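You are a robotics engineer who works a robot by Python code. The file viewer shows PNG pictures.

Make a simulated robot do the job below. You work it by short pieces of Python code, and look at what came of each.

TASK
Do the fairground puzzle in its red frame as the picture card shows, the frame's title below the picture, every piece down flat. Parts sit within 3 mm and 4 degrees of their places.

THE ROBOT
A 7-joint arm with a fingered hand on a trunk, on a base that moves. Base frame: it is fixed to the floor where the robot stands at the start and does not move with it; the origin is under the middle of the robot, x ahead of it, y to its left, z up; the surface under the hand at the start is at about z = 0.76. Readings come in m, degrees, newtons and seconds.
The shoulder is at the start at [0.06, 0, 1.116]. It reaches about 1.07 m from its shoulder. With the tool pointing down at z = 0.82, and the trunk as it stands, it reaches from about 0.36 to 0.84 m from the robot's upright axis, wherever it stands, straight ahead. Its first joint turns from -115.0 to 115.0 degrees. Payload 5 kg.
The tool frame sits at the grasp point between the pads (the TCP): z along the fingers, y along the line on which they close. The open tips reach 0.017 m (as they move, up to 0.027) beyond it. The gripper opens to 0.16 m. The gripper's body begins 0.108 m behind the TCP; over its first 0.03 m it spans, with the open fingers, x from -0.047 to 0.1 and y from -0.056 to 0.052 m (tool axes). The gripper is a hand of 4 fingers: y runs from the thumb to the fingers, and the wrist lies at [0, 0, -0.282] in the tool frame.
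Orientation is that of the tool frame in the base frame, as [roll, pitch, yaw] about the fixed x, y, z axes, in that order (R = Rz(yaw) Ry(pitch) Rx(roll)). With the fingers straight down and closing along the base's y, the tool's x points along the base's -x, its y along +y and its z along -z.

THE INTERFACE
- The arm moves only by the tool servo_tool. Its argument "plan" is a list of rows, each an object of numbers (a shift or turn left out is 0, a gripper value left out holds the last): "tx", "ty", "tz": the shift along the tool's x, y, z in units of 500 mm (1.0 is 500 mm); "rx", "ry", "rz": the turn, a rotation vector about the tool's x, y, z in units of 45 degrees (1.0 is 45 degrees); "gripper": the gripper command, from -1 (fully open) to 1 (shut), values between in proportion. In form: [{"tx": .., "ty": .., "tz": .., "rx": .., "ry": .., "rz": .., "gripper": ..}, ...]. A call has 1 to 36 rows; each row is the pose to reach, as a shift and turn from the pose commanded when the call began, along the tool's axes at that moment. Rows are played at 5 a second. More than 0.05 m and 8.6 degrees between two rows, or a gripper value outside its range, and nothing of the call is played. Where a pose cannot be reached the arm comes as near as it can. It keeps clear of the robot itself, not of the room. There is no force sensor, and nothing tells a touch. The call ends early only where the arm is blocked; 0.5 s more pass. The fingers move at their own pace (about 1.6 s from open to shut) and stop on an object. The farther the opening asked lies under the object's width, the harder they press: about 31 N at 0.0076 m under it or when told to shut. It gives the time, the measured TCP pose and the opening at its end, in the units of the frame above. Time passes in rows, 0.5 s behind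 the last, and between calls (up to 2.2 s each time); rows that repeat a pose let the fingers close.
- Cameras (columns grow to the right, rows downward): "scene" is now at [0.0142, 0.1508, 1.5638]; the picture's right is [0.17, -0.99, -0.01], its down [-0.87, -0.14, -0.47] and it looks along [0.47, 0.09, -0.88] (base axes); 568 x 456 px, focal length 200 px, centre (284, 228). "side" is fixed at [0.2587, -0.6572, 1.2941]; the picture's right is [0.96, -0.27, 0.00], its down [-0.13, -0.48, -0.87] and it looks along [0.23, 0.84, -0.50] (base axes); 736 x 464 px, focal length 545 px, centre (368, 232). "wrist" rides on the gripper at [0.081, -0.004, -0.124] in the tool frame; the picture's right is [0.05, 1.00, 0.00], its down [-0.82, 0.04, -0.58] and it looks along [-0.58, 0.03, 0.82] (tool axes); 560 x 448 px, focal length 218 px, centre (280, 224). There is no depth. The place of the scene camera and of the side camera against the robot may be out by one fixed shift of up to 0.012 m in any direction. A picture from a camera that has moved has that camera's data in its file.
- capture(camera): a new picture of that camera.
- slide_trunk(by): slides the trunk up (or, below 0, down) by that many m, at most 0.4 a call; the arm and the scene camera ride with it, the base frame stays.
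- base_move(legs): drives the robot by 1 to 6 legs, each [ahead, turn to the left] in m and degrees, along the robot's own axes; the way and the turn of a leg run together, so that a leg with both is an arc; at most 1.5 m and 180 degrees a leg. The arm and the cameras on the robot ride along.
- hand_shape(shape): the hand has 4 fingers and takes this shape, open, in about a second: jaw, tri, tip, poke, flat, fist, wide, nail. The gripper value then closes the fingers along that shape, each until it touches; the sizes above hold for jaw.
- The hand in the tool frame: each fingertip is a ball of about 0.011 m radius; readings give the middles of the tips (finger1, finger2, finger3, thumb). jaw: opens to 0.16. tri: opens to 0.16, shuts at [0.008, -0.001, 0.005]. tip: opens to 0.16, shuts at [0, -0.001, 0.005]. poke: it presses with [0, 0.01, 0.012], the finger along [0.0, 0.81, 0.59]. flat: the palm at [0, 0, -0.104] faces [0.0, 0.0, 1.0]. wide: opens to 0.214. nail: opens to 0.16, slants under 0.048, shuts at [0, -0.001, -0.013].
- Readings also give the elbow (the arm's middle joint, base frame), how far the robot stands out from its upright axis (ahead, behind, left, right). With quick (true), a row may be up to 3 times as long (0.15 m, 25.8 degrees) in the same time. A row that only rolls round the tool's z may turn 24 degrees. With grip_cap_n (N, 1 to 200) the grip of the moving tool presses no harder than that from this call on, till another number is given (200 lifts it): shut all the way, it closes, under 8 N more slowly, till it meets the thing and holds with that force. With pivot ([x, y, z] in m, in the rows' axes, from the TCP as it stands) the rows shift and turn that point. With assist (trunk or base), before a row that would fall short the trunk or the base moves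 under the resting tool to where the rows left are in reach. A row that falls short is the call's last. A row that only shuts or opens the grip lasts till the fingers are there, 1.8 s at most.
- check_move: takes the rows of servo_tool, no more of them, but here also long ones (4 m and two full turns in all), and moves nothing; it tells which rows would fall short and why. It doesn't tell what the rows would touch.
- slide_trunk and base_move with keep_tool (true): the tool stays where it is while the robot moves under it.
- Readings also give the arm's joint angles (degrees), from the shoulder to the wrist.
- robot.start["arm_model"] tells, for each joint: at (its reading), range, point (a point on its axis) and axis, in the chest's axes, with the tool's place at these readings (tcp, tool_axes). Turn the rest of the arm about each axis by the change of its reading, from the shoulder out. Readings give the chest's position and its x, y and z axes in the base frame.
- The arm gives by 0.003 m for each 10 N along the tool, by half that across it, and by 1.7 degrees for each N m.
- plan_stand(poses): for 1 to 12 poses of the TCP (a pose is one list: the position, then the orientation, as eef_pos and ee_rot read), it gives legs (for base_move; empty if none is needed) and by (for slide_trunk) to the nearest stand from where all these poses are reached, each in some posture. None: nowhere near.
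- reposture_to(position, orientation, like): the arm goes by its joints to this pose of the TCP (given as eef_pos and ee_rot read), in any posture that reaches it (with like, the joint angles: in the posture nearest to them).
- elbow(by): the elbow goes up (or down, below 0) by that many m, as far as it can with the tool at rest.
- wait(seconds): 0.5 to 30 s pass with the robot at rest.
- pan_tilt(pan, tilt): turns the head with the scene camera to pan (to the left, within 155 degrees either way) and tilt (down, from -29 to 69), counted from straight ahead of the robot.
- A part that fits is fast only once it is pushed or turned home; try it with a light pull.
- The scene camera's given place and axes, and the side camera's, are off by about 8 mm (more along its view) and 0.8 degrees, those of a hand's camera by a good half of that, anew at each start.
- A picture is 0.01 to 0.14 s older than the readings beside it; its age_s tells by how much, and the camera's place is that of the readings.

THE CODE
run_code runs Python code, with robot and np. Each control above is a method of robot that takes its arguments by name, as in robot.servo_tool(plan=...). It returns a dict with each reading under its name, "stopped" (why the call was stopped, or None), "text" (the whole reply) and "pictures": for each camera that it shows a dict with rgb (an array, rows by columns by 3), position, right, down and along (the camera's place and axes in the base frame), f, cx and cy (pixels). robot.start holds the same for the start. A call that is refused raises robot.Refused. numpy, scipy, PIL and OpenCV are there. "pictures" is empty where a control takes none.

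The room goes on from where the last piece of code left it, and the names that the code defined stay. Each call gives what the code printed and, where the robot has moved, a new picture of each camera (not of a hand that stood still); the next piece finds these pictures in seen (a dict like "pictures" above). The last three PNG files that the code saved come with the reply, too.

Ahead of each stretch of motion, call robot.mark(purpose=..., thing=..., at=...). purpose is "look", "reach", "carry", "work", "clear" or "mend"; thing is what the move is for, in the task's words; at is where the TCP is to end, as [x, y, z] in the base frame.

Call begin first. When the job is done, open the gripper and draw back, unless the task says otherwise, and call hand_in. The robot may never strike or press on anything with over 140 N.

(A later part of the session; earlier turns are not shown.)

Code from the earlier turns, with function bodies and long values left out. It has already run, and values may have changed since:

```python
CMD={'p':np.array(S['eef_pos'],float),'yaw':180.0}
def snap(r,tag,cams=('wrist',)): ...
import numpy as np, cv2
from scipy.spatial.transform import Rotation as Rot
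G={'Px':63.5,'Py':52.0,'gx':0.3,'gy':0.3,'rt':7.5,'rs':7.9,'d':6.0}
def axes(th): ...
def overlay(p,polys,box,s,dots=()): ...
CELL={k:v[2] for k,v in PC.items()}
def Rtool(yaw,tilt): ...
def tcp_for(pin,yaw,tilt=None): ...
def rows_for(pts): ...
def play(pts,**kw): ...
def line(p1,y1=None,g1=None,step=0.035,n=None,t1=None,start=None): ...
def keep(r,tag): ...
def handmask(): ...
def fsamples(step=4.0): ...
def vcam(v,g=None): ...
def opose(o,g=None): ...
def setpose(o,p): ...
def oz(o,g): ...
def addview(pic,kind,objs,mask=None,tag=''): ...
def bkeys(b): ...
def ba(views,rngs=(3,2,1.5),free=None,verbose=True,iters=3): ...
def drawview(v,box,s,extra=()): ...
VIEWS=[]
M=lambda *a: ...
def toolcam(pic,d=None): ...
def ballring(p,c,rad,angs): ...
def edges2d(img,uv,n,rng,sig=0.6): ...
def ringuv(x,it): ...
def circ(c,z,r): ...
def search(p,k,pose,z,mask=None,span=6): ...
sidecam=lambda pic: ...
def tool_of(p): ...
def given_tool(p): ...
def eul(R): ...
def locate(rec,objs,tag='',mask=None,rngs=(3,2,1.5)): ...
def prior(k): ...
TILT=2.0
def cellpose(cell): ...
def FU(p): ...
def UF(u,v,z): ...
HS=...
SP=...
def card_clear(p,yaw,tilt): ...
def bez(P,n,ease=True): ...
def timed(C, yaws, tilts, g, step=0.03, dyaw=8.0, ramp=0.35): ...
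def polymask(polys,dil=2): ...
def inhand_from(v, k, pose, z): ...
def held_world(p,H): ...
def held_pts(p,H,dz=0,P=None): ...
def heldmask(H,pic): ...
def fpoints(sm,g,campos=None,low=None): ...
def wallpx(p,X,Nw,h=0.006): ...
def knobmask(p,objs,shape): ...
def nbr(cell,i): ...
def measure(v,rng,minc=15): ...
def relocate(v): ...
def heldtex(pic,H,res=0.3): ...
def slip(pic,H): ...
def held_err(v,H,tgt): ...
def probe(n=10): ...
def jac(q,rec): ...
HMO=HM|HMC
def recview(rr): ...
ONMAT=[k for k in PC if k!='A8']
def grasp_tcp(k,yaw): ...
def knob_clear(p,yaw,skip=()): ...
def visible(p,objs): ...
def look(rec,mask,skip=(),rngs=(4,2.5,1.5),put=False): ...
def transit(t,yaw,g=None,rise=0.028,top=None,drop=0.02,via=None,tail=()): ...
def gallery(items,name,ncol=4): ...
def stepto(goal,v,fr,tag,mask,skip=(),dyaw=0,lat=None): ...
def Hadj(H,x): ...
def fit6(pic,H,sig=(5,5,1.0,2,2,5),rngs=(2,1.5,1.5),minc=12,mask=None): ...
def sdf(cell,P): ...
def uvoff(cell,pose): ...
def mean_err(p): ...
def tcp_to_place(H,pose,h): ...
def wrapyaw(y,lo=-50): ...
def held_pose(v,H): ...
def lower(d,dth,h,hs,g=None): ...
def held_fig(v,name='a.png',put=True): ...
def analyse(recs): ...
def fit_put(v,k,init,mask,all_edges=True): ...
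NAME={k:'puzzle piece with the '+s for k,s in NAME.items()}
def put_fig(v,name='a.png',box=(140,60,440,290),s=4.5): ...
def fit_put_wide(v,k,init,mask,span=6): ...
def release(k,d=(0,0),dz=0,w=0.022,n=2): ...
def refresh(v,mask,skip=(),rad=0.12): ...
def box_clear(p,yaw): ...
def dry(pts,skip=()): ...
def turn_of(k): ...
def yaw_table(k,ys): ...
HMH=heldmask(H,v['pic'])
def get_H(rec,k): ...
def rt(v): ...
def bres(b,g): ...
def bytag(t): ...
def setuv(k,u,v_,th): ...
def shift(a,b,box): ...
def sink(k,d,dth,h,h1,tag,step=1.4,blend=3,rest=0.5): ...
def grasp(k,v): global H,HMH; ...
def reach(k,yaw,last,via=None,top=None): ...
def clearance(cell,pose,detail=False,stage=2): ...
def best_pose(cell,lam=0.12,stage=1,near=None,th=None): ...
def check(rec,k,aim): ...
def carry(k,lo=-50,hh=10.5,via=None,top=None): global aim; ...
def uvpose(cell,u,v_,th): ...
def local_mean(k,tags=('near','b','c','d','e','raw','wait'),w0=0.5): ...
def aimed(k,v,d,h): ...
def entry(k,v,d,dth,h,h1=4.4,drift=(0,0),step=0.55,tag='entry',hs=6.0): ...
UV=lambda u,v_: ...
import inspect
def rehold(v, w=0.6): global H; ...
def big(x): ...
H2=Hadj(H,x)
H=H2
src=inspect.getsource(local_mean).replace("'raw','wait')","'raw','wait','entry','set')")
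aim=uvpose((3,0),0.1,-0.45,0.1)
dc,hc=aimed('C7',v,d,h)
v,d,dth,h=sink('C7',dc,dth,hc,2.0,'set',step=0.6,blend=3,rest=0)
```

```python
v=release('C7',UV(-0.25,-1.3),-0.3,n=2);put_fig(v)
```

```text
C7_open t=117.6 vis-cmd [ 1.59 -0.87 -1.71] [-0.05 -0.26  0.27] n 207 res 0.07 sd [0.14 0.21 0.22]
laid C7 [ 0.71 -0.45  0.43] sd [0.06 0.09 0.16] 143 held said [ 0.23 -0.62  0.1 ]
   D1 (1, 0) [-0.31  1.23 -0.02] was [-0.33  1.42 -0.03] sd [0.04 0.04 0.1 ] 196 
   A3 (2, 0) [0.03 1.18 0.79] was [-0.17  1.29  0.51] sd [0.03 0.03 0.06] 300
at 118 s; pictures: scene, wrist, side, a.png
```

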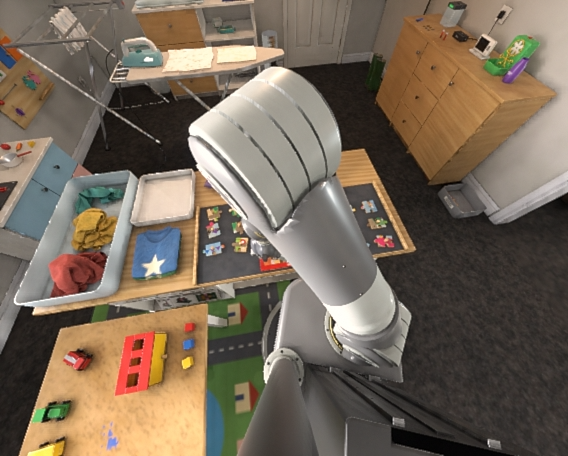

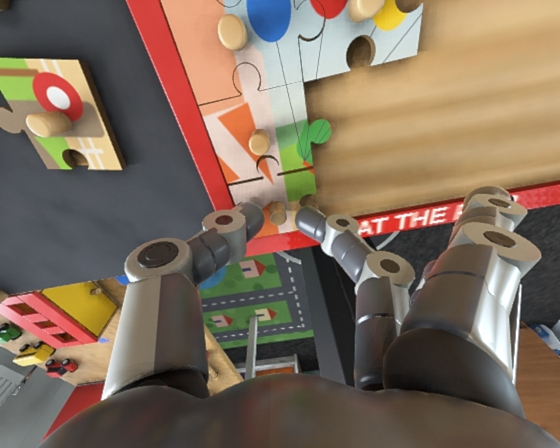

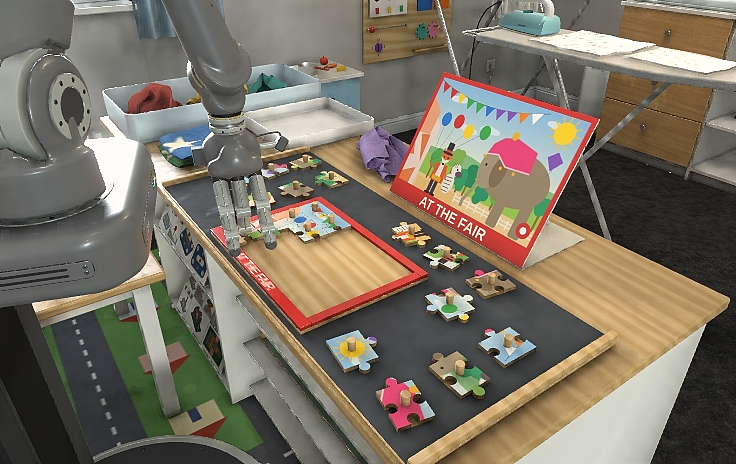

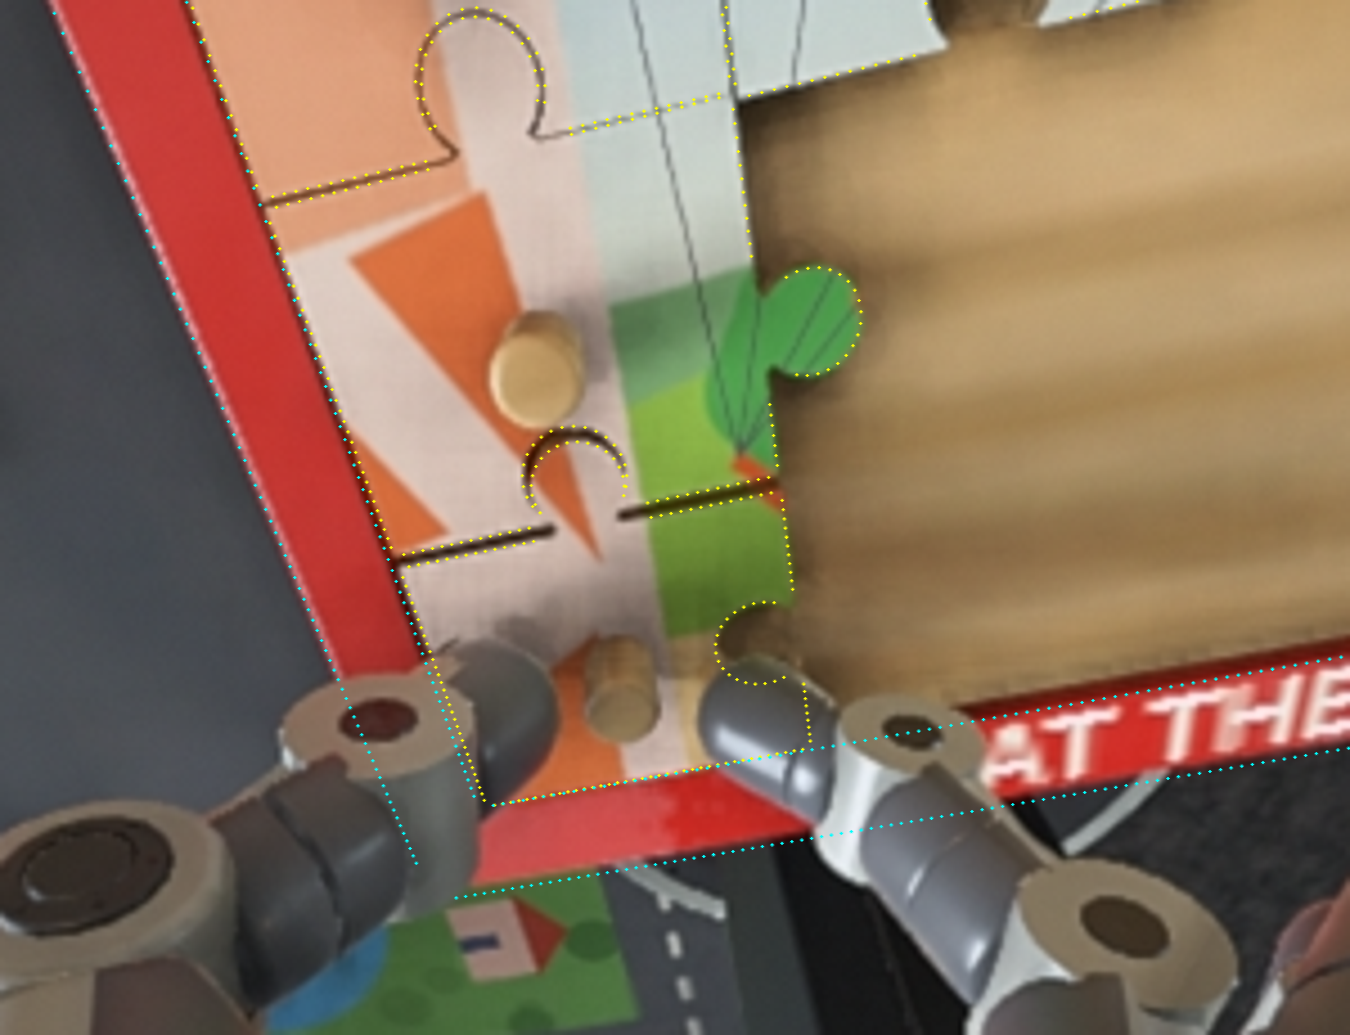

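```python
print(clearance((3,0),opose(('put','C7')),True))
ps,sd,n=fit_put(v,'A4',opose(('put','A4')),HMO);print(uvoff((1,1),ps),sd,n)
best_pose((2,1))
yaw_table('A6',[-20,0,19.6,40,160,180,199.6,220])
print(NAME['A6'])
```

```text
{'rim': 0.39, 'A3': -0.05}
[-0.55  0.54  0.38] [0.0213416  0.03282121 0.05715199] 170
aim stage 2 [-0.04  0.86 -0.2 ] {'D1': 1.59, 'A4': 0.11, 'A3': 0.05, 'C7': 2.0}
aim stage 1 [ 0.1   0.88 -0.19] {'D1': 1.69, 'A4': 0.09, 'A3': 0.09, 'C7': 2.04}
A6 pick -20: knobs 22 rails 160 card 64 ['place 150: knobs 6 card 185']
A6 pick 0: knobs -1 rails 149 card 54 ['place 170: knobs 9 card 211']
A6 pick 20: knobs 9 rails 152 card 50 ['place 189: knobs 14 card 246']
A6 pick 40: knobs -3 rails 149 card 27 ['place 210: knobs 15 card 282']
A6 pick 160: knobs 26 rails 177 card 2 ['place -30: knobs 16 card 251']
A6 pick 180: knobs -2 rails 180 card 28 ['place -10: knobs 22 card 245']
A6 pick 200: knobs 14 rails 176 card 57 ['place 9: knobs 16 card 237']
A6 pick 220: knobs -2 rails 194 card 69 ['place 30: knobs 17 card 239']
puzzle piece with the fox's head
at 118 s; pictures: none, as the robot has not moved
```

```python
print(HS,SP)
for w in VIEWS:
    if 'err' in w and w['tag'][:2] in('A4','A3','C7'):
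        r=w['rec'];print(w['tag'].ljust(10),(r['cmd'][0]*1000).round(1),'vis',w['err'].round(2),'read',((np.array(r['eef_pos'])-r['cmd'][0])*1000).round(1),r['joint angles'],r.get('chest'))
```

```text
[((0, -0.02, 0.004), 0.017), ((0, 0.016, 0.006), 0.015), ((0, -0.036, -0.021), 0.017), ((0, 0.04, -0.017), 0.015), ((0, -0.058, -0.055), 0.02), ((0, 0.06, -0.045), 0.017), ((0, -0.06, -0.1), 0.02), ((0.09, 0, -0.13), 0.03), ((0, 0, -0.14), 0.065)] [((-0.03, 0.101, 0.0015), 0.011), ((-0.03, 0.112, -0.005), 0.011), ((-0.03, 0.122, -0.012), 0.011), ((-0.03, 0.105, -0.027), 0.016), ((-0.03, 0.085, -0.055), 0.018), ((0.03, 0.101, 0.0015), 0.011), ((0.03, 0.112, -0.005), 0.011), ((0.03, 0.122, -0.012), 0.011), ((0.03, 0.105, -0.027), 0.016), ((0.03, 0.085, -0.055), 0.018)]
A4_hover   [554.9 276.4 816.9] vis [ 0.61 -1.25 -0.89] read [ 1.8 -1.1 -2. ] [-46.2, 45.8, -20.1, 97.3, 6.0, 47.3, 75.5] None
A4_shut    [554.5 277.1 796.4] vis [ 0.68 -0.88 -1.88] read [ 0.9  0.7 -2.3] [-45.8, 48.0, -19.4, 97.0, 7.4, 45.1, 75.8] None
A4_near    [397.7 237.9 810.8] vis [ 0.47 -1.22 -0.4 ] read [ 0.5 -1.  -1.2] [-14.6, 32.8, 22.7, 126.9, -33.8, 28.4, -58.7] None
A4_b       [397.7 238.6 807.8] vis [-0.19 -0.69 -0.89] read [ 1.2  0.2 -2.3] [-15.2, 33.3, 22.3, 126.8, -34.0, 27.9, -58.1] None
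A4_entry   [397.4 238.3 804.9] vis [ 0.47 -0.77 -0.82] read [ 0.3 -0.  -2. ] [-15.4, 33.6, 22.0, 126.7, -34.1, 27.5, -57.8] None
A4_set     [397.1 238.6 802. ] vis [ 0.16 -0.04 -1.2 ] read [ 0.1 -0.2 -1.6] [-15.8, 34.0, 21.7, 126.7, -34.3, 27.1, -57.3] None
A4_open    [397.  238.1 802.4] vis [ 0.01  0.3  -0.93] read [ 0.8  1.1 -1.3] [-15.8, 33.9, 21.7, 126.8, -34.2, 27.1, -57.4] None
A3_hover   [521.  371.5 817.1] vis [-0.49 -1.1   0.19] read [ 0.8 -0.2  0.6] [-21.9, 48.9, 23.7, 92.3, -37.2, 50.9, -67.2] None
A3_shut    [521.5 371.8 796.2] vis [ 0.32 -1.14 -1.33] read [ 1.5  0.2 -1.7] [-22.4, 51.2, 22.9, 91.8, -37.5, 48.7, -66.1] None
A3_near    [327.6 280.3 811.1] vis [ 0.13 -0.99 -1.3 ] read [ 0.4 -0.3 -2.1] [-63.2, 30.4, -15.6, 129.9, 7.6, 26.1, 89.6] None
A3_b       [327.5 280.5 808.5] vis [-0.14 -1.39 -0.5 ] read [-0.1 -0.5 -1.5] [-63.1, 30.6, -15.4, 130.0, 7.9, 25.7, 89.6] None
A3_entry   [327.6 280.7 805.2] vis [ 0.41 -0.55 -0.58] read [ 0.1  0.3 -0.2] [-62.9, 31.2, -15.2, 129.7, 8.1, 25.3, 89.5] None
A3_open    [327.4 280.3 802.2] vis [ 0.57  0.16 -1.59] read [ 0.3  1.5 -2.3] [-62.6, 31.8, -14.9, 129.6, 8.6, 24.7, 89.5] None
C7_hover   [488.1 -62.9 817.1] vis [ 1.13 -0.08 -0.91] read [ 1.2  0.1 -1.3] [10.0, 29.6, 2.9, 126.2, -8.9, 25.6, -31.2] None
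C7_shut    [487.1 -63.6 796.6] vis [ 1.14 -0.7  -0.96] read [-0.2  0.8 -2.1] [9.9, 32.5, 2.6, 126.1, -8.2, 22.4, -30.5] None
C7_near    [279.3 261.9 812.2] vis [ 0.59 -0.67  0.1 ] read [ 2.   0.4 -1.5] [-70.6, 27.6, -19.4, 137.1, 15.8, 22.7, 110.2] None
C7_b       [278.2 261.7 809.2] vis [-0.85 -1.07 -0.44] read [0.7 0.6 0.1] [-71.2, 28.2, -19.6, 137.1, 16.2, 22.4, 111.3] None
C7_entry   [278.6 262.  805.4] vis [ 1.59 -0.87 -2.35] read [ 1.6 -0.  -2.7] [-70.2, 29.2, -18.8, 136.7, 17.1, 21.6, 110.7] None
C7_set     [277.3 261.6 804. ] vis [ 1.64 -0.71 -0.83] read [ 1.1 -0.7 -1.7] [-70.4, 29.1, -18.8, 136.9, 17.2, 21.5, 110.8] None
C7_open    [276.  261.4 803.7] vis [ 1.59 -0.87 -1.71] read [ 2.   0.5 -3.1] [-70.4, 29.2, -18.7, 137.0, 17.4, 21.2, 110.8] None
at 118 s; pictures: none, as the robot has not moved
```

```python
def Rtool(yaw,tilt):
    if np.ndim(tilt): return Rot.from_rotvec(np.radians([tilt[1],tilt[2],0])).as_matrix()@Rtool(yaw,tilt[0])
    return Rot.from_euler('xyz',[180-tilt,0,yaw],degrees=True).as_matrix()
def rows_for(pts):
    R0=Rtool(CMD['yaw'],CMD['tilt']);rows=[]
    for p,yaw,tilt,g in pts:
        d=R0.T@(np.asarray(p)-CMD['p'])/0.5;ref=R0.T@np.array([0,0,yaw-CMD['yaw']])
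        rv=np.degrees(Rot.from_matrix(R0.T@Rtool(yaw,tilt)).as_rotvec());n=np.linalg.norm(rv)
        if n>20: rv=min((rv,rv*(1-360/n)),key=lambda x:np.linalg.norm(x-ref))
        r=dict(tx=d[0],ty=d[1],tz=d[2],rx=rv[0]/45,ry=rv[1]/45,rz=rv[2]/45)
        if g is not None:r['gripper']=g
        rows.append({k:float(v) for k,v in r.items()})
    return rows
def play(pts,**kw):
    r=robot.servo_tool(plan=rows_for(pts),**kw)
    if r['stopped']: print('STOPPED',r['stopped'],r['text'])
    CMD['p']=np.array(pts[-1][0],float);CMD['yaw']=float(pts[-1][1]);CMD['tilt']=pts[-1][2]
    return r
def tiltof(lu,lv):
    U,V=axes(G['Ft'])[:,:2];rv=lv*U-lu*V
    return TILT if lu==0 and lv==0 else (TILT,float(rv[0]),float(rv[1]))
def tool_for(k,w,ynear):
    # w = u,v,turn,h,lean_u,lean_v of the held piece -> ideal tool pose
    pose=uvpose(CELL[k],*w[:3]);y,_=tcp_to_place(H,pose,w[3]);y=ynear+(y-ynear+180)%360-180
    tl=tiltof(w[4],w[5]);t,_=held_world(toolcam(H['pic']),H)
    return np.array([pose[0],pose[1],G['zp']+w[3]])/1000-Rtool(y,tl)@t,y,tl
def perr(w):
    c=w['rec']['cmd'];t,R=held_world(toolcam(H['pic']),H);Rc=Rtool(c[1],c[2]);tv,Rv=w['tool']
    return np.r_[((tv+Rv@t)-(c[0]+Rc@t))*1000,np.degrees(Rot.from_matrix(Rv@Rc.T).as_rotvec()[2])]
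def lmean(k,w0=0.5,rec=1.3):
    ws=[w for w in VIEWS if 'err' in w and w['tag'].startswith(k+'_') and w['tag'].split('_')[1] not in('hover','shut','open')]
    E=[np.r_[mean_err(CMD['p'])*1000,0]]+[perr(w) for w in ws];W=[w0]+[rec**i for i in range(len(ws))]
    return np.average(E,0,W)
def low_tip(p,y,tl):
    R=Rtool(y,tl);return min((p+R@np.array(c))[2]*1000-11-G['zp'] for c in((0.03,0.095,0.0055),(-0.03,0.097,0.0036)))
def go(k,wps,tag,m=None,see=True):
    global aim
    m=lmean(k) if m is None else m;pts=[]
    for w in wps:
        w=list(w)+[0]*(6-len(w));p,y,tl=tool_for(k,w,CMD['yaw']);assert low_tip(p,y,tl)>1.2,('spare finger low',low_tip(p,y,tl))
        pts.append((p-m[:3]/1000,y-m[3],tl,None))
    assert np.linalg.norm(pts[0][0]-CMD['p'])<0.006
    aim=uvpose(CELL[k],*w[:3]);print('mean err',m.round(2))
    r=play(pts);rec=snap(r,k+'_'+tag);v,d,dth,h=check(rec,k,aim);print('this err',perr(v).round(2),'width',r['width']);refresh(v,HMH);return v
def ramp(a,b,n): 
    a=np.r_[a,np.zeros(6-len(a))];b=np.r_[b,np.zeros(6-len(b))];return [a+(b-a)*(i+1)/n for i in range(n)]
def carry2(k,w,lo=-50,via=None,top=None):
    global aim
    w=list(w)+[0]*(6-len(w));aim=uvpose(CELL[k],*w[:3]);y,_=tcp_to_place(H,aim,w[3]);y=wrapyaw(y,lo)
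    t,y,tl=tool_for(k,w,y);t=t-mean_err(t)
    pts=transit(t+[0,0,0.003],y,None,rise=0.022,drop=0.02,via=via,top=top)[:-2]
    pts+=[(t+[0,0,dz],y,TILT,None) for dz in(0.0055,0.003,0.0012,0)]
    n=len(pts);pts=[(q[0],q[1],tiltof(*(np.array(w[4:6])*np.clip((i-(n-7))/4,0,1))),q[3]) for i,q in enumerate(pts)]
    seat=t-[0,0,w[3]/1000];print('yaw %.1f'%y,'clear at seat',knob_clear(seat,y,(k,)))
    assert dry(pts,(k,)) and knob_clear(seat,y,(k,))[0]>0.002,'path not clear'
    if k in ONMAT: ONMAT.remove(k)
    robot.mark(purpose='carry',thing=NAME[k],at=[float(x) for x in seat])
    if len(pts)>36: play(pts[:len(pts)-30]);pts=pts[len(pts)-30:]
    r=play(pts);rec=snap(r,k+'_near');v,d,dth,h=check(rec,k,aim);print('this err',perr(v).round(2),r['joint angles'])
    refresh(v,HMH);return v
setpose(('put','A4'),ps)
v=reach('A6',19.6,'C7')
```

```text
18 rows; every row is in reach ; card 0.061 rails 0.019 knobs 0.0235 A7
A6_hover t=121.6 vis-cmd [ 0.79 -0.86 -1.96] [ 0.07 -0.05  0.24] n 605 res 0.12 sd [0.11 0.1  0.07]
piece found [ 0.03 -0.02 -0.09] (np.float64(0.12173299523877375), 123)
at 122 s; pictures: scene, wrist, side
```

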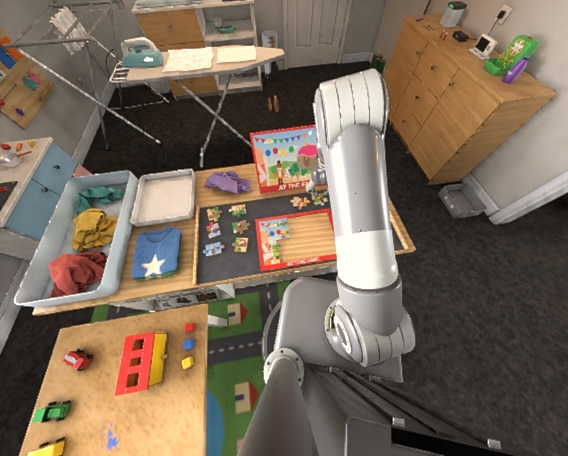

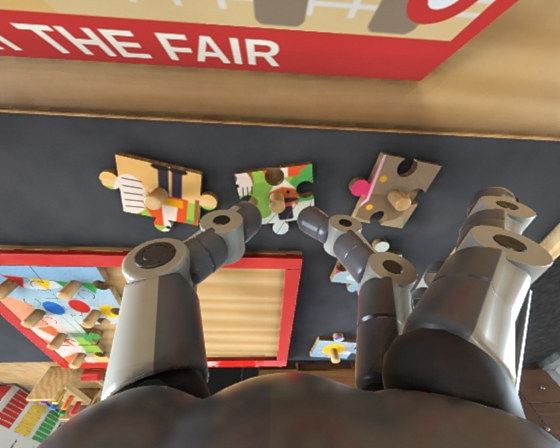

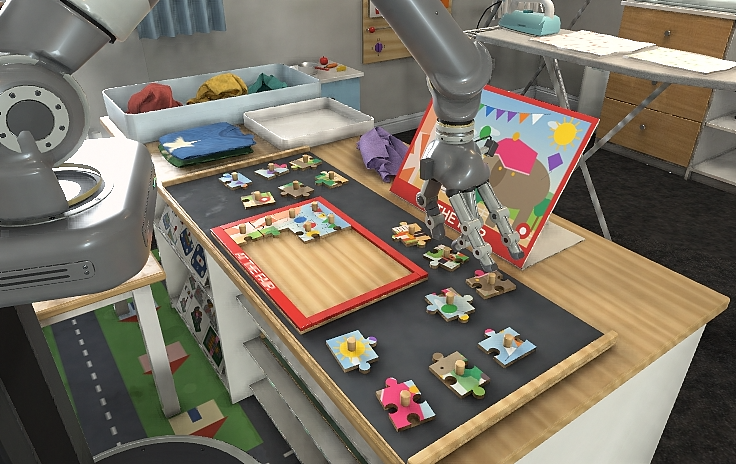

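```python
v=grasp('A6',v);held_fig(v,put=False)
```

```text
width 0.0072 [-0.0001, 0.0131, 0.006] [0.0006, -0.0186, 0.0044]
A6_shut t=124.9 vis-cmd [-0.04  0.23 -0.66] [ 0.02 -0.06  0.25] n 455 res 0.14 sd [0.12 0.1  0.08]
in hand [-0.15 -2.15 21.34] adj [-0.02 -0.2   0.62  0.14 -0.1   0.05] sd [0.05 0.12 0.22 0.17 0.32 0.1 ] res 0.084 n 169 moved [-1.05  1.    2.1 ]
at 125 s; pictures: scene, wrist, side, a.png
```

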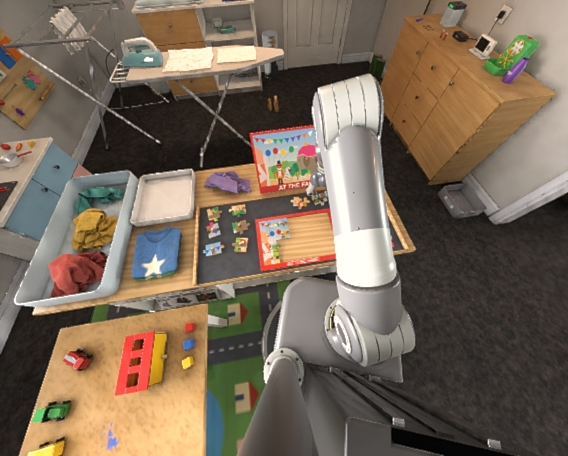

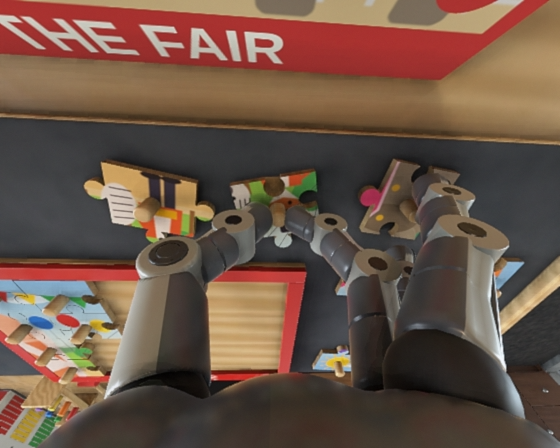

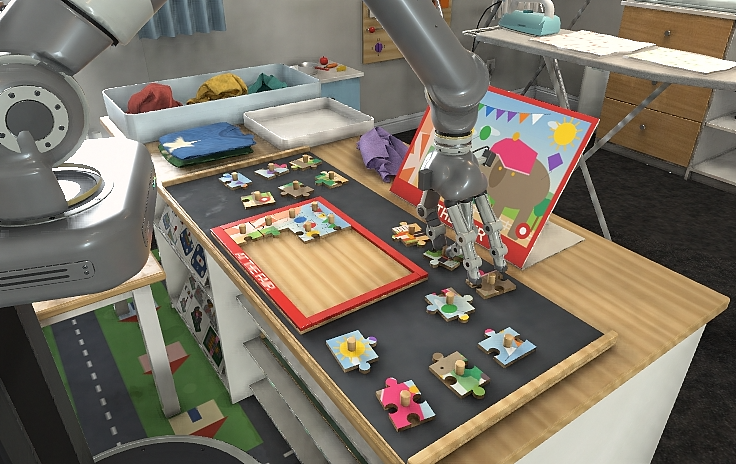

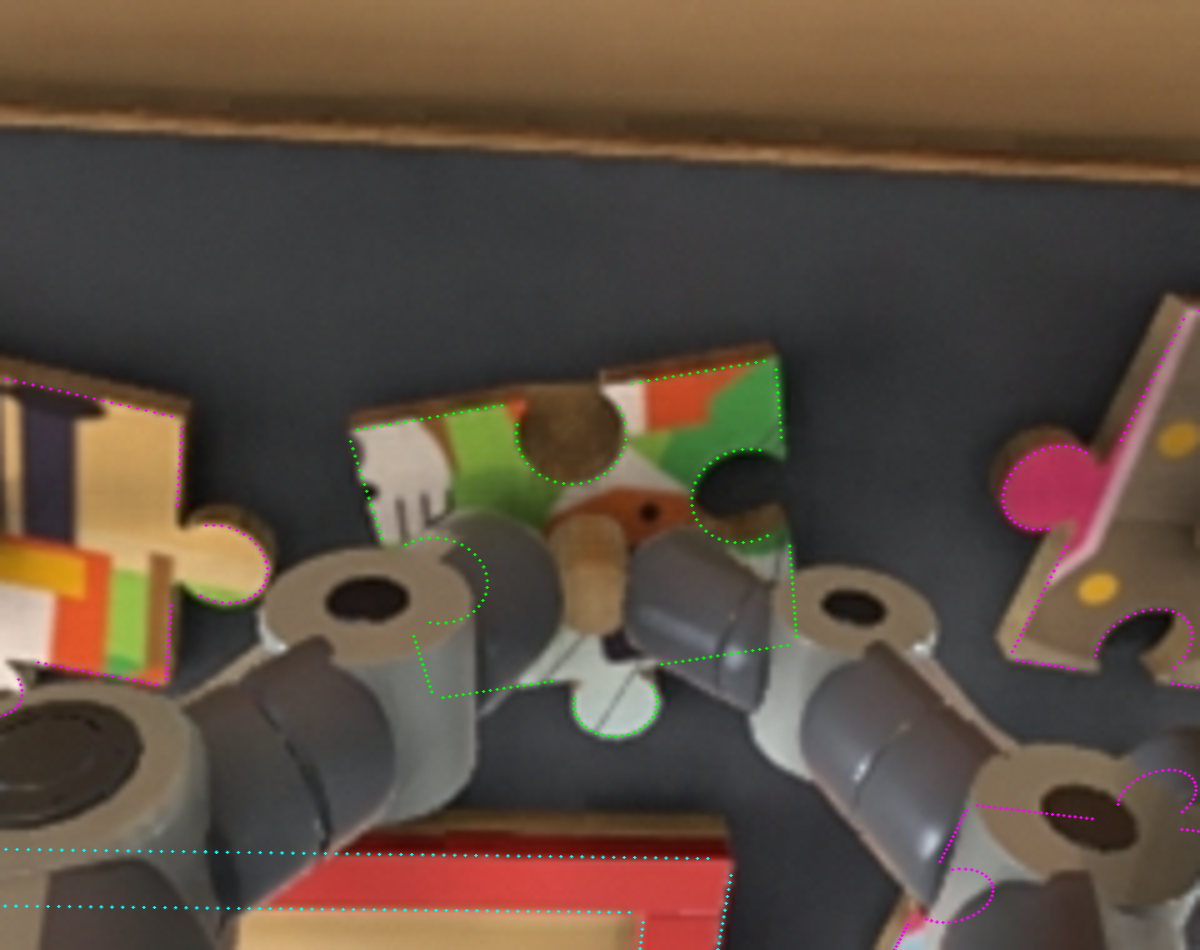

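```python
for u in(0,0.3,0.6):
    print(u,[ (vv,clearance((2,1),uvpose((2,1),u,vv,0.3),True,1).get('A3')) for vv in(0.8,1.1,1.4,1.7,2.0,2.3)])
v=carry2('A6',(0.4,1.6,0.2,10.5,0,4));held_fig(v)
```

```text
0 [(0.8, -0.21), (1.1, 0.09), (1.4, 0.38), (1.7, 0.59), (2.0, 0.59), (2.3, 0.38)]
0.3 [(0.8, -0.24), (1.1, 0.05), (1.4, 0.33), (1.7, 0.61), (2.0, 0.61), (2.3, 0.33)]
0.6 [(0.8, -0.34), (1.1, -0.06), (1.4, 0.22), (1.7, 0.51), (2.0, 0.51), (2.3, 0.23)]
yaw 187.6 clear at seat (np.float64(0.01457555909604073), 'D1')
30 rows; every row is in reach ; card 0.053 rails 0.088 knobs 0.0115 A7
A6_near t=131.2 vis-cmd [-0.09  0.22 -0.57] [ 0.08  0.16 -0.06] n 363 res 0.09 sd [0.15 0.16 0.06]
slip [ 0.05 -0.06  0.15] edge fit [-0.02 -0.15  0.24 -0.23 -0.49  0.12] res 0.08
to go (u,v) [1.16 0.  ] turn 0.07 piece top over seat 10.7 lean u,v [-0.01  4.08]
at [-0.76  1.6   0.13] gaps1 {'D1': 0.6, 'A4': -0.39, 'A3': -0.24, 'C7': 2.55} gaps2 {'D1': 0.6, 'A4': -0.39, 'A3': -0.24, 'C7': 2.55}
this err [-0.15  0.25 -0.57 -0.06] [-25.2, 26.5, 14.4, 138.4, -32.8, 15.0, -35.4]
   D2 (0, 1) [-0.36  0.24  0.03] was [-0.48  0.22  0.25] sd [0.11 0.07 0.18] 228 (kept old)
   D1 (1, 0) [-0.03  1.67 -0.24] was [-0.31  1.23 -0.02] sd [0.19 0.12 0.38] 92 (kept old)
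   A4 (1, 1) [-0.19 -0.09  1.48] was [-0.55  0.54  0.38] sd [0.14 0.12 0.33] 108 (kept old)
   A3 (2, 0) [0.2  1.23 0.67] was [0.03 1.18 0.79] sd [0.06 0.06 0.16] 171 
   C7 (3, 0) [ 0.94 -0.47  0.32] was [ 0.71 -0.45  0.43] sd [0.03 0.04 0.07] 304
at 131 s; pictures: scene, wrist, side, a.png
```

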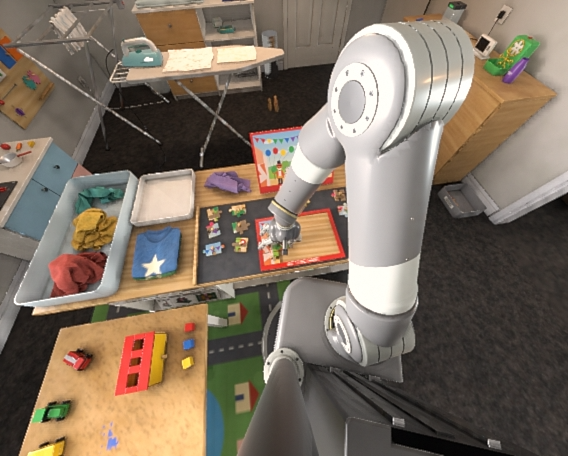

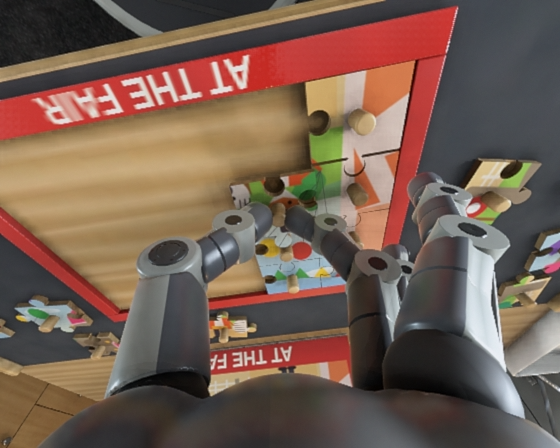

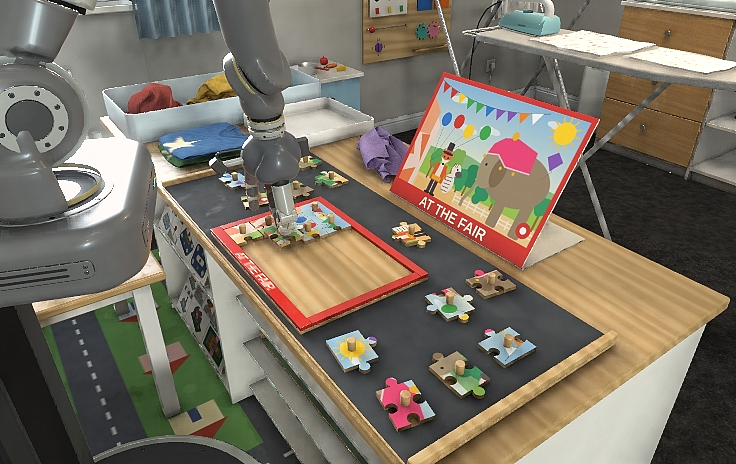

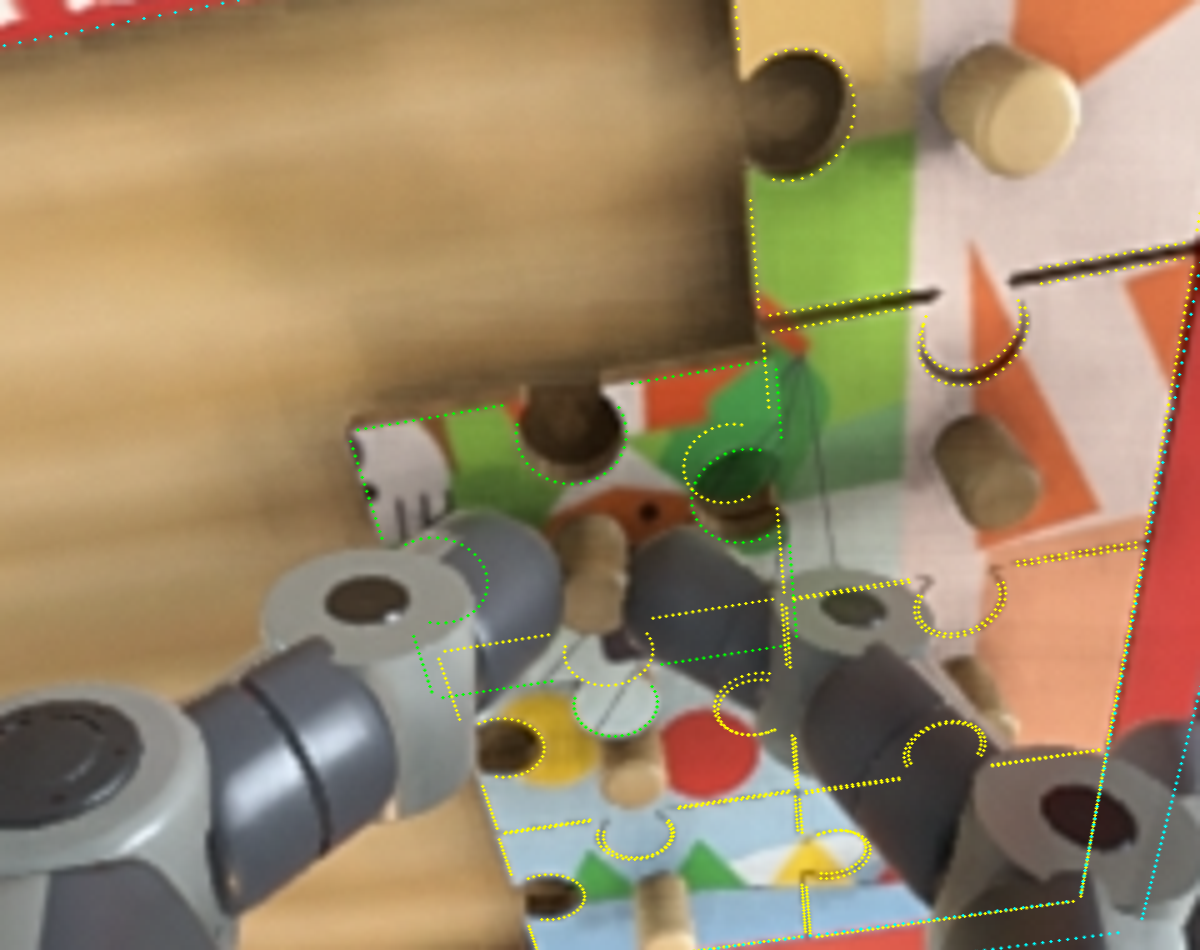

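```python
setuv('A4',-0.35,0.55,0.4)
v=go('A6',[(0.2,1.75,0.3,9.6,0,4),(0.4,1.8,0.3,8.8,0,4),(0.4,1.8,0.3,8.2,0,4)],'b')
```

```text
mean err [-0.04 -0.05 -0.63 -0.04]
A6_b t=131.9 vis-cmd [ 0.69 -0.06  0.49] [ 0.1   0.16 -0.17] n 360 res 0.10 sd [0.15 0.16 0.06]
slip [ 0.05 -0.06  0.14] edge fit [-0.   -0.12  0.19 -0.2  -0.46  0.13] res 0.08
to go (u,v) [-0.2  -0.64] turn 0.14 piece top over seat 9.31 lean u,v [-0.01  4.09]
at [0.6  2.44 0.16] gaps1 {'D1': 1.68, 'A4': -1.21, 'A3': 0.06} gaps2 {'D1': 1.68, 'A4': -1.21, 'A3': 0.06}
this err [ 0.63 -0.03  0.48 -0.17] width 0.0072
   D2 (0, 1) [-0.48  0.11  0.16] was [-0.48  0.22  0.25] sd [0.11 0.07 0.18] 227 (kept old)
   D1 (1, 0) [-0.01  1.65 -0.27] was [-0.31  1.23 -0.02] sd [0.19 0.12 0.38] 90 (kept old)
   A4 (1, 1) [-0.18  0.02  1.73] was [-0.35  0.55  0.4 ] sd [0.14 0.12 0.31] 108 (kept old)
   A3 (2, 0) [0.17 1.23 0.7 ] was [0.2  1.23 0.67] sd [0.06 0.06 0.15] 179 
   C7 (3, 0) [ 0.9  -0.48  0.34] was [ 0.94 -0.47  0.32] sd [0.03 0.03 0.07] 302
at 132 s; pictures: scene, wrist, side
```

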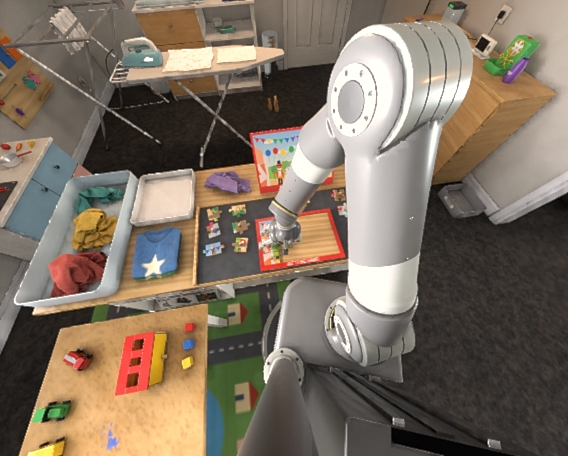

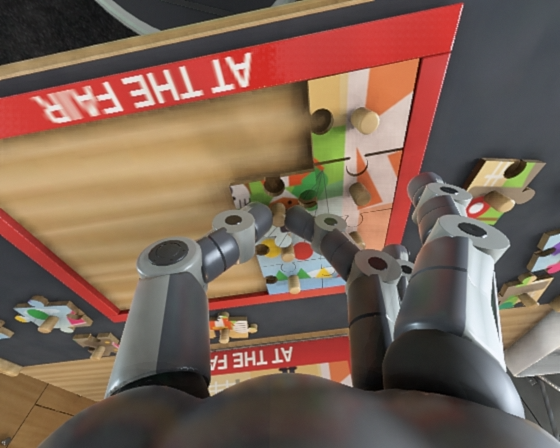

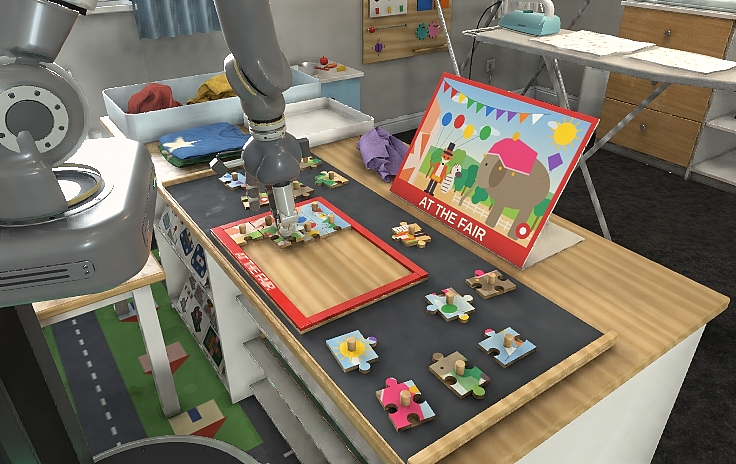

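```python
v=go('A6',ramp((0.4,1.6,0.3,8.4,0,4),(0.35,1.6,0.3,6.6,0,4),2)+ramp((0.35,1.6,0.3,6.6,0,4),(0.35,1.8,0.3,4.7,0,4),4),'entry');held_fig(v)
```

```text
mean err [ 0.28 -0.03 -0.08 -0.1 ]
A6_entry t=133.3 vis-cmd [-0.44 -0.24 -0.58] [ 0.09  0.14 -0.28] n 348 res 0.10 sd [0.15 0.16 0.06]
slip [ 0.06 -0.05  0.16] edge fit [-0.01 -0.15  0.22 -0.18 -0.4   0.18] res 0.09
to go (u,v) [0.08 0.8 ] turn 0.19 piece top over seat 4.2 lean u,v [0.01 4.1 ]
at [0.27 1.   0.11] gaps1 {'D1': 1.75, 'A4': 0.19, 'A3': 0.09, 'C7': 2.08} gaps2 {'D1': 1.75, 'A4': 0.19, 'A3': 0.09, 'C7': 2.08}
this err [-0.49 -0.22 -0.58 -0.28] width 0.0072
   D2 (0, 1) [-0.34  0.29 -0.15] was [-0.48  0.22  0.25] sd [0.11 0.07 0.18] 240 (kept old)
   D1 (1, 0) [-0.02  1.75 -0.2 ] was [-0.31  1.23 -0.02] sd [0.19 0.15 0.47] 87 (kept old)
   A4 (1, 1) [-0.13 -0.28  1.65] was [-0.35  0.55  0.4 ] sd [0.12 0.11 0.27] 116 (kept old)
   A3 (2, 0) [0.25 1.15 0.46] was [0.17 1.23 0.7 ] sd [0.06 0.06 0.15] 186 
   C7 (3, 0) [ 0.88 -0.45  0.34] was [ 0.9  -0.48  0.34] sd [0.03 0.03 0.07] 300
at 133 s; pictures: scene, wrist, side, a.png
```

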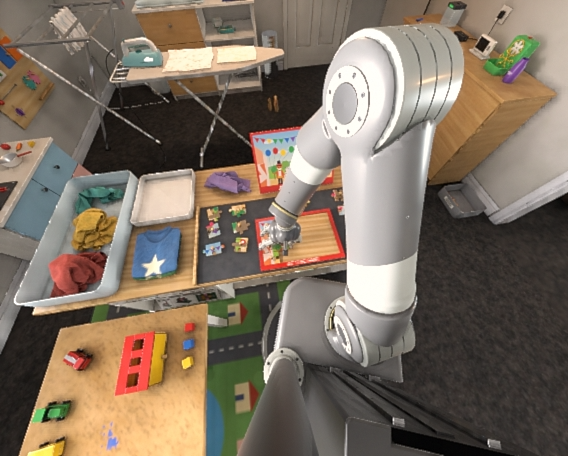

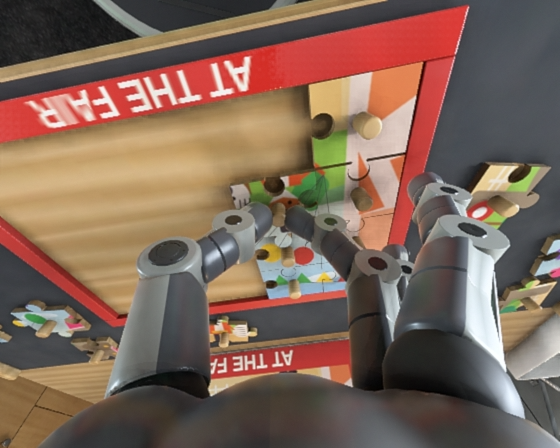

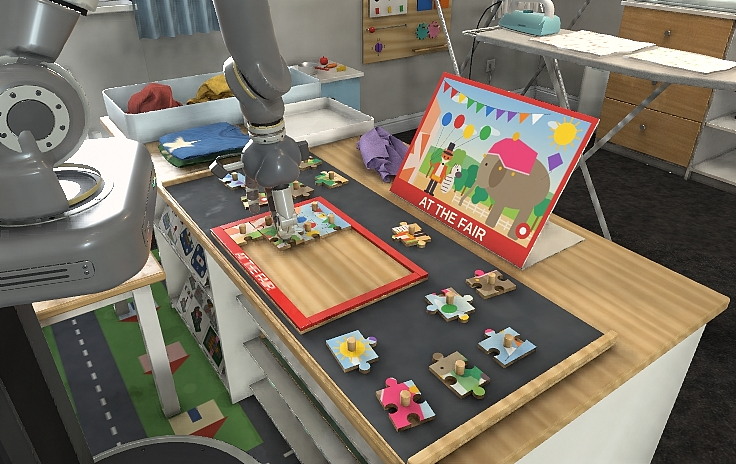

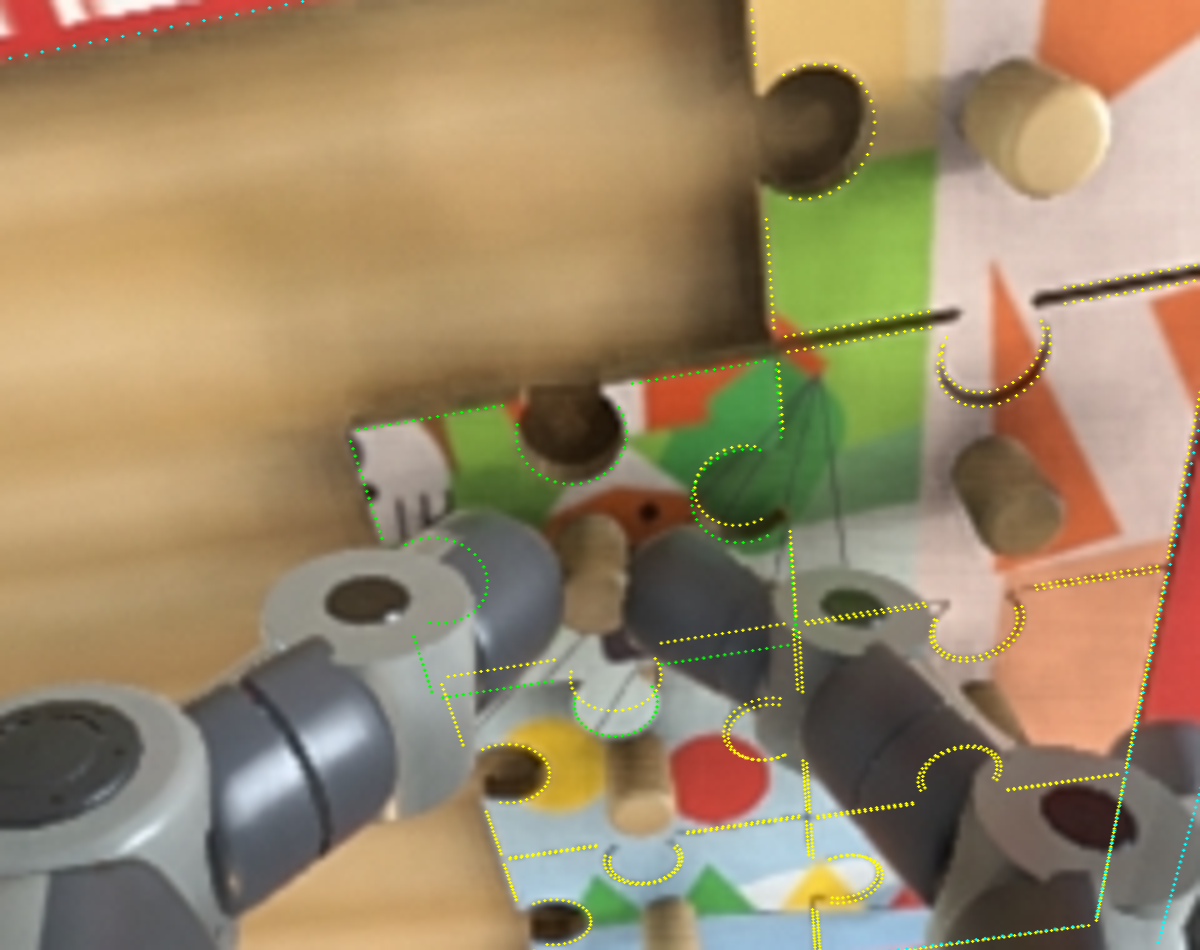

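```python
v=go('A6',[(-0.1,0.6,0.3,4.3,0,4),(-0.15,0.3,0.3,3.9,0,3.5),(-0.15,0.3,0.3,3.3,0,2.6),(-0.15,0.3,0.3,2.8,0,1.7),(-0.15,0.3,0.3,2.3,0,0.8),(-0.15,0.3,0.3,1.8,0,0)],'set');held_fig(v)
```

```text
mean err [-0.02 -0.09 -0.27 -0.17]
A6_set t=135.4 vis-cmd [-1.09 -1.    0.07] [ 0.02 -0.06  0.21] n 335 res 0.09 sd [0.15 0.15 0.06]
slip [ 0.06 -0.02  0.19] edge fit [ 0.04 -0.04  0.02 -0.08 -0.63  0.06] res 0.12
to go (u,v) [-0.49  1.28] turn -0.38 piece top over seat 2.14 lean u,v [0.11 0.27]
at [ 0.34 -0.98  0.68] gaps1 {'A4': 2.19, 'A3': -1.9, 'C7': 0.75} gaps2 {'A4': 0.01, 'A3': -1.9, 'C7': 0.75}
this err [-1.06 -0.99  0.07  0.21] width 0.0072
   D2 (0, 1) [-0.43  0.38 -0.06] was [-0.48  0.22  0.25] sd [0.1  0.06 0.17] 276 
   D1 (1, 0) [0.26 1.13 0.27] was [-0.31  1.23 -0.02] sd [0.16 0.17 0.49] 86 (kept old)
   A4 (1, 1) [-0.12 -0.35  1.33] was [-0.35  0.55  0.4 ] sd [0.1  0.1  0.24] 138 (kept old)
   A3 (2, 0) [ 0.13 -0.37 -0.91] was [0.25 1.15 0.46] sd [0.1  0.07 0.18] 165 
   C7 (3, 0) [ 0.86 -0.4   0.46] was [ 0.88 -0.45  0.34] sd [0.03 0.04 0.07] 287
at 135 s; pictures: scene, wrist, side, a.png
```

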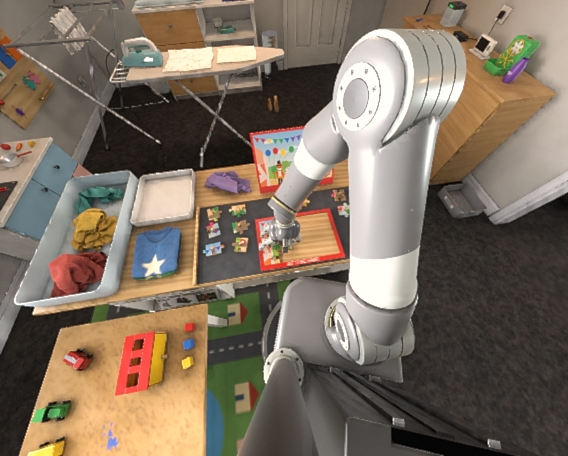

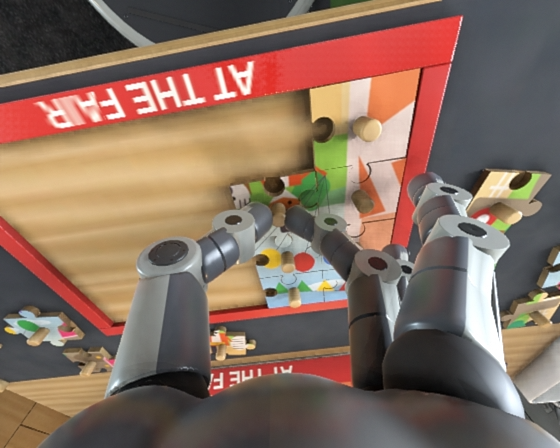

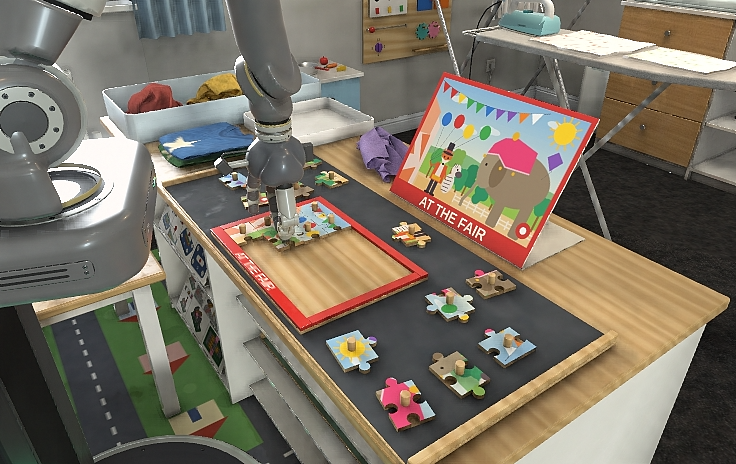

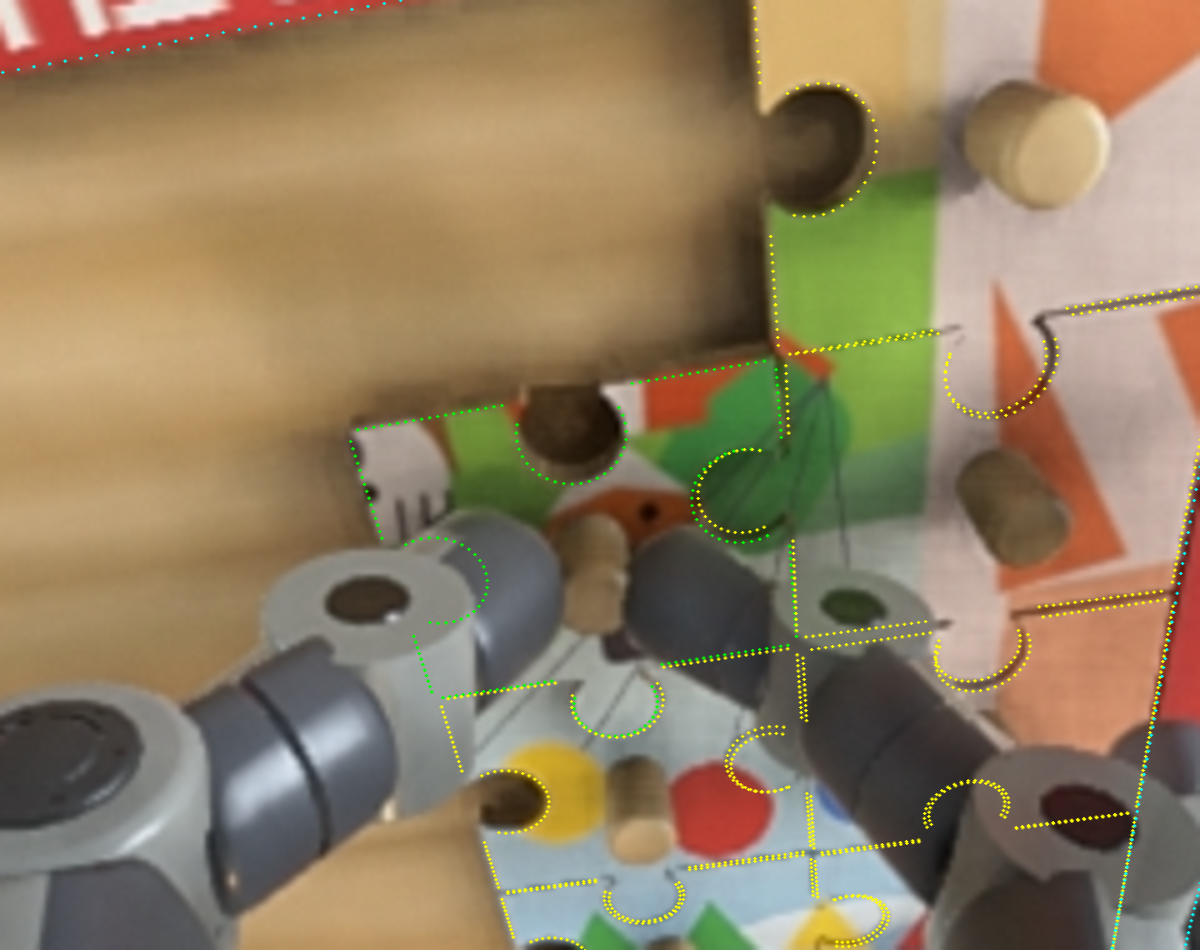

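```python
v=release('A6',UV(-0.2,0.6),-0.35,n=2);put_fig(v);print(perr(v).round(2))
```

```text
A6_open t=137.2 vis-cmd [-0.73 -1.49 -1.16] [ 0.03 -0.08  0.2 ] n 308 res 0.09 sd [0.16 0.16 0.06]
laid A6 [ 0.44 -0.73  1.14] sd [0.05 0.07 0.12] 148 held said [ 0.73 -0.2   0.66]
   D2 (0, 1) [-0.44  0.29 -0.05] was [-0.43  0.38 -0.06] sd [0.1  0.06 0.17] 265 
   D1 (1, 0) [0.3  0.99 0.14] was [-0.31  1.23 -0.02] sd [0.18 0.2  0.56] 69 (kept old)
   A4 (1, 1) [-0.11 -0.38  1.46] was [-0.35  0.55  0.4 ] sd [0.1  0.09 0.21] 160 (kept old)
   A3 (2, 0) [ 0.1  -1.52 -0.65] was [ 0.13 -0.37 -0.91] sd [0.08 0.07 0.19] 188 
   C7 (3, 0) [ 0.79 -0.45  0.44] was [ 0.86 -0.4   0.46] sd [0.03 0.03 0.07] 283 
[-0.7  -1.48 -1.16  0.2 ]
at 137 s; pictures: scene, wrist, side, a.png
```

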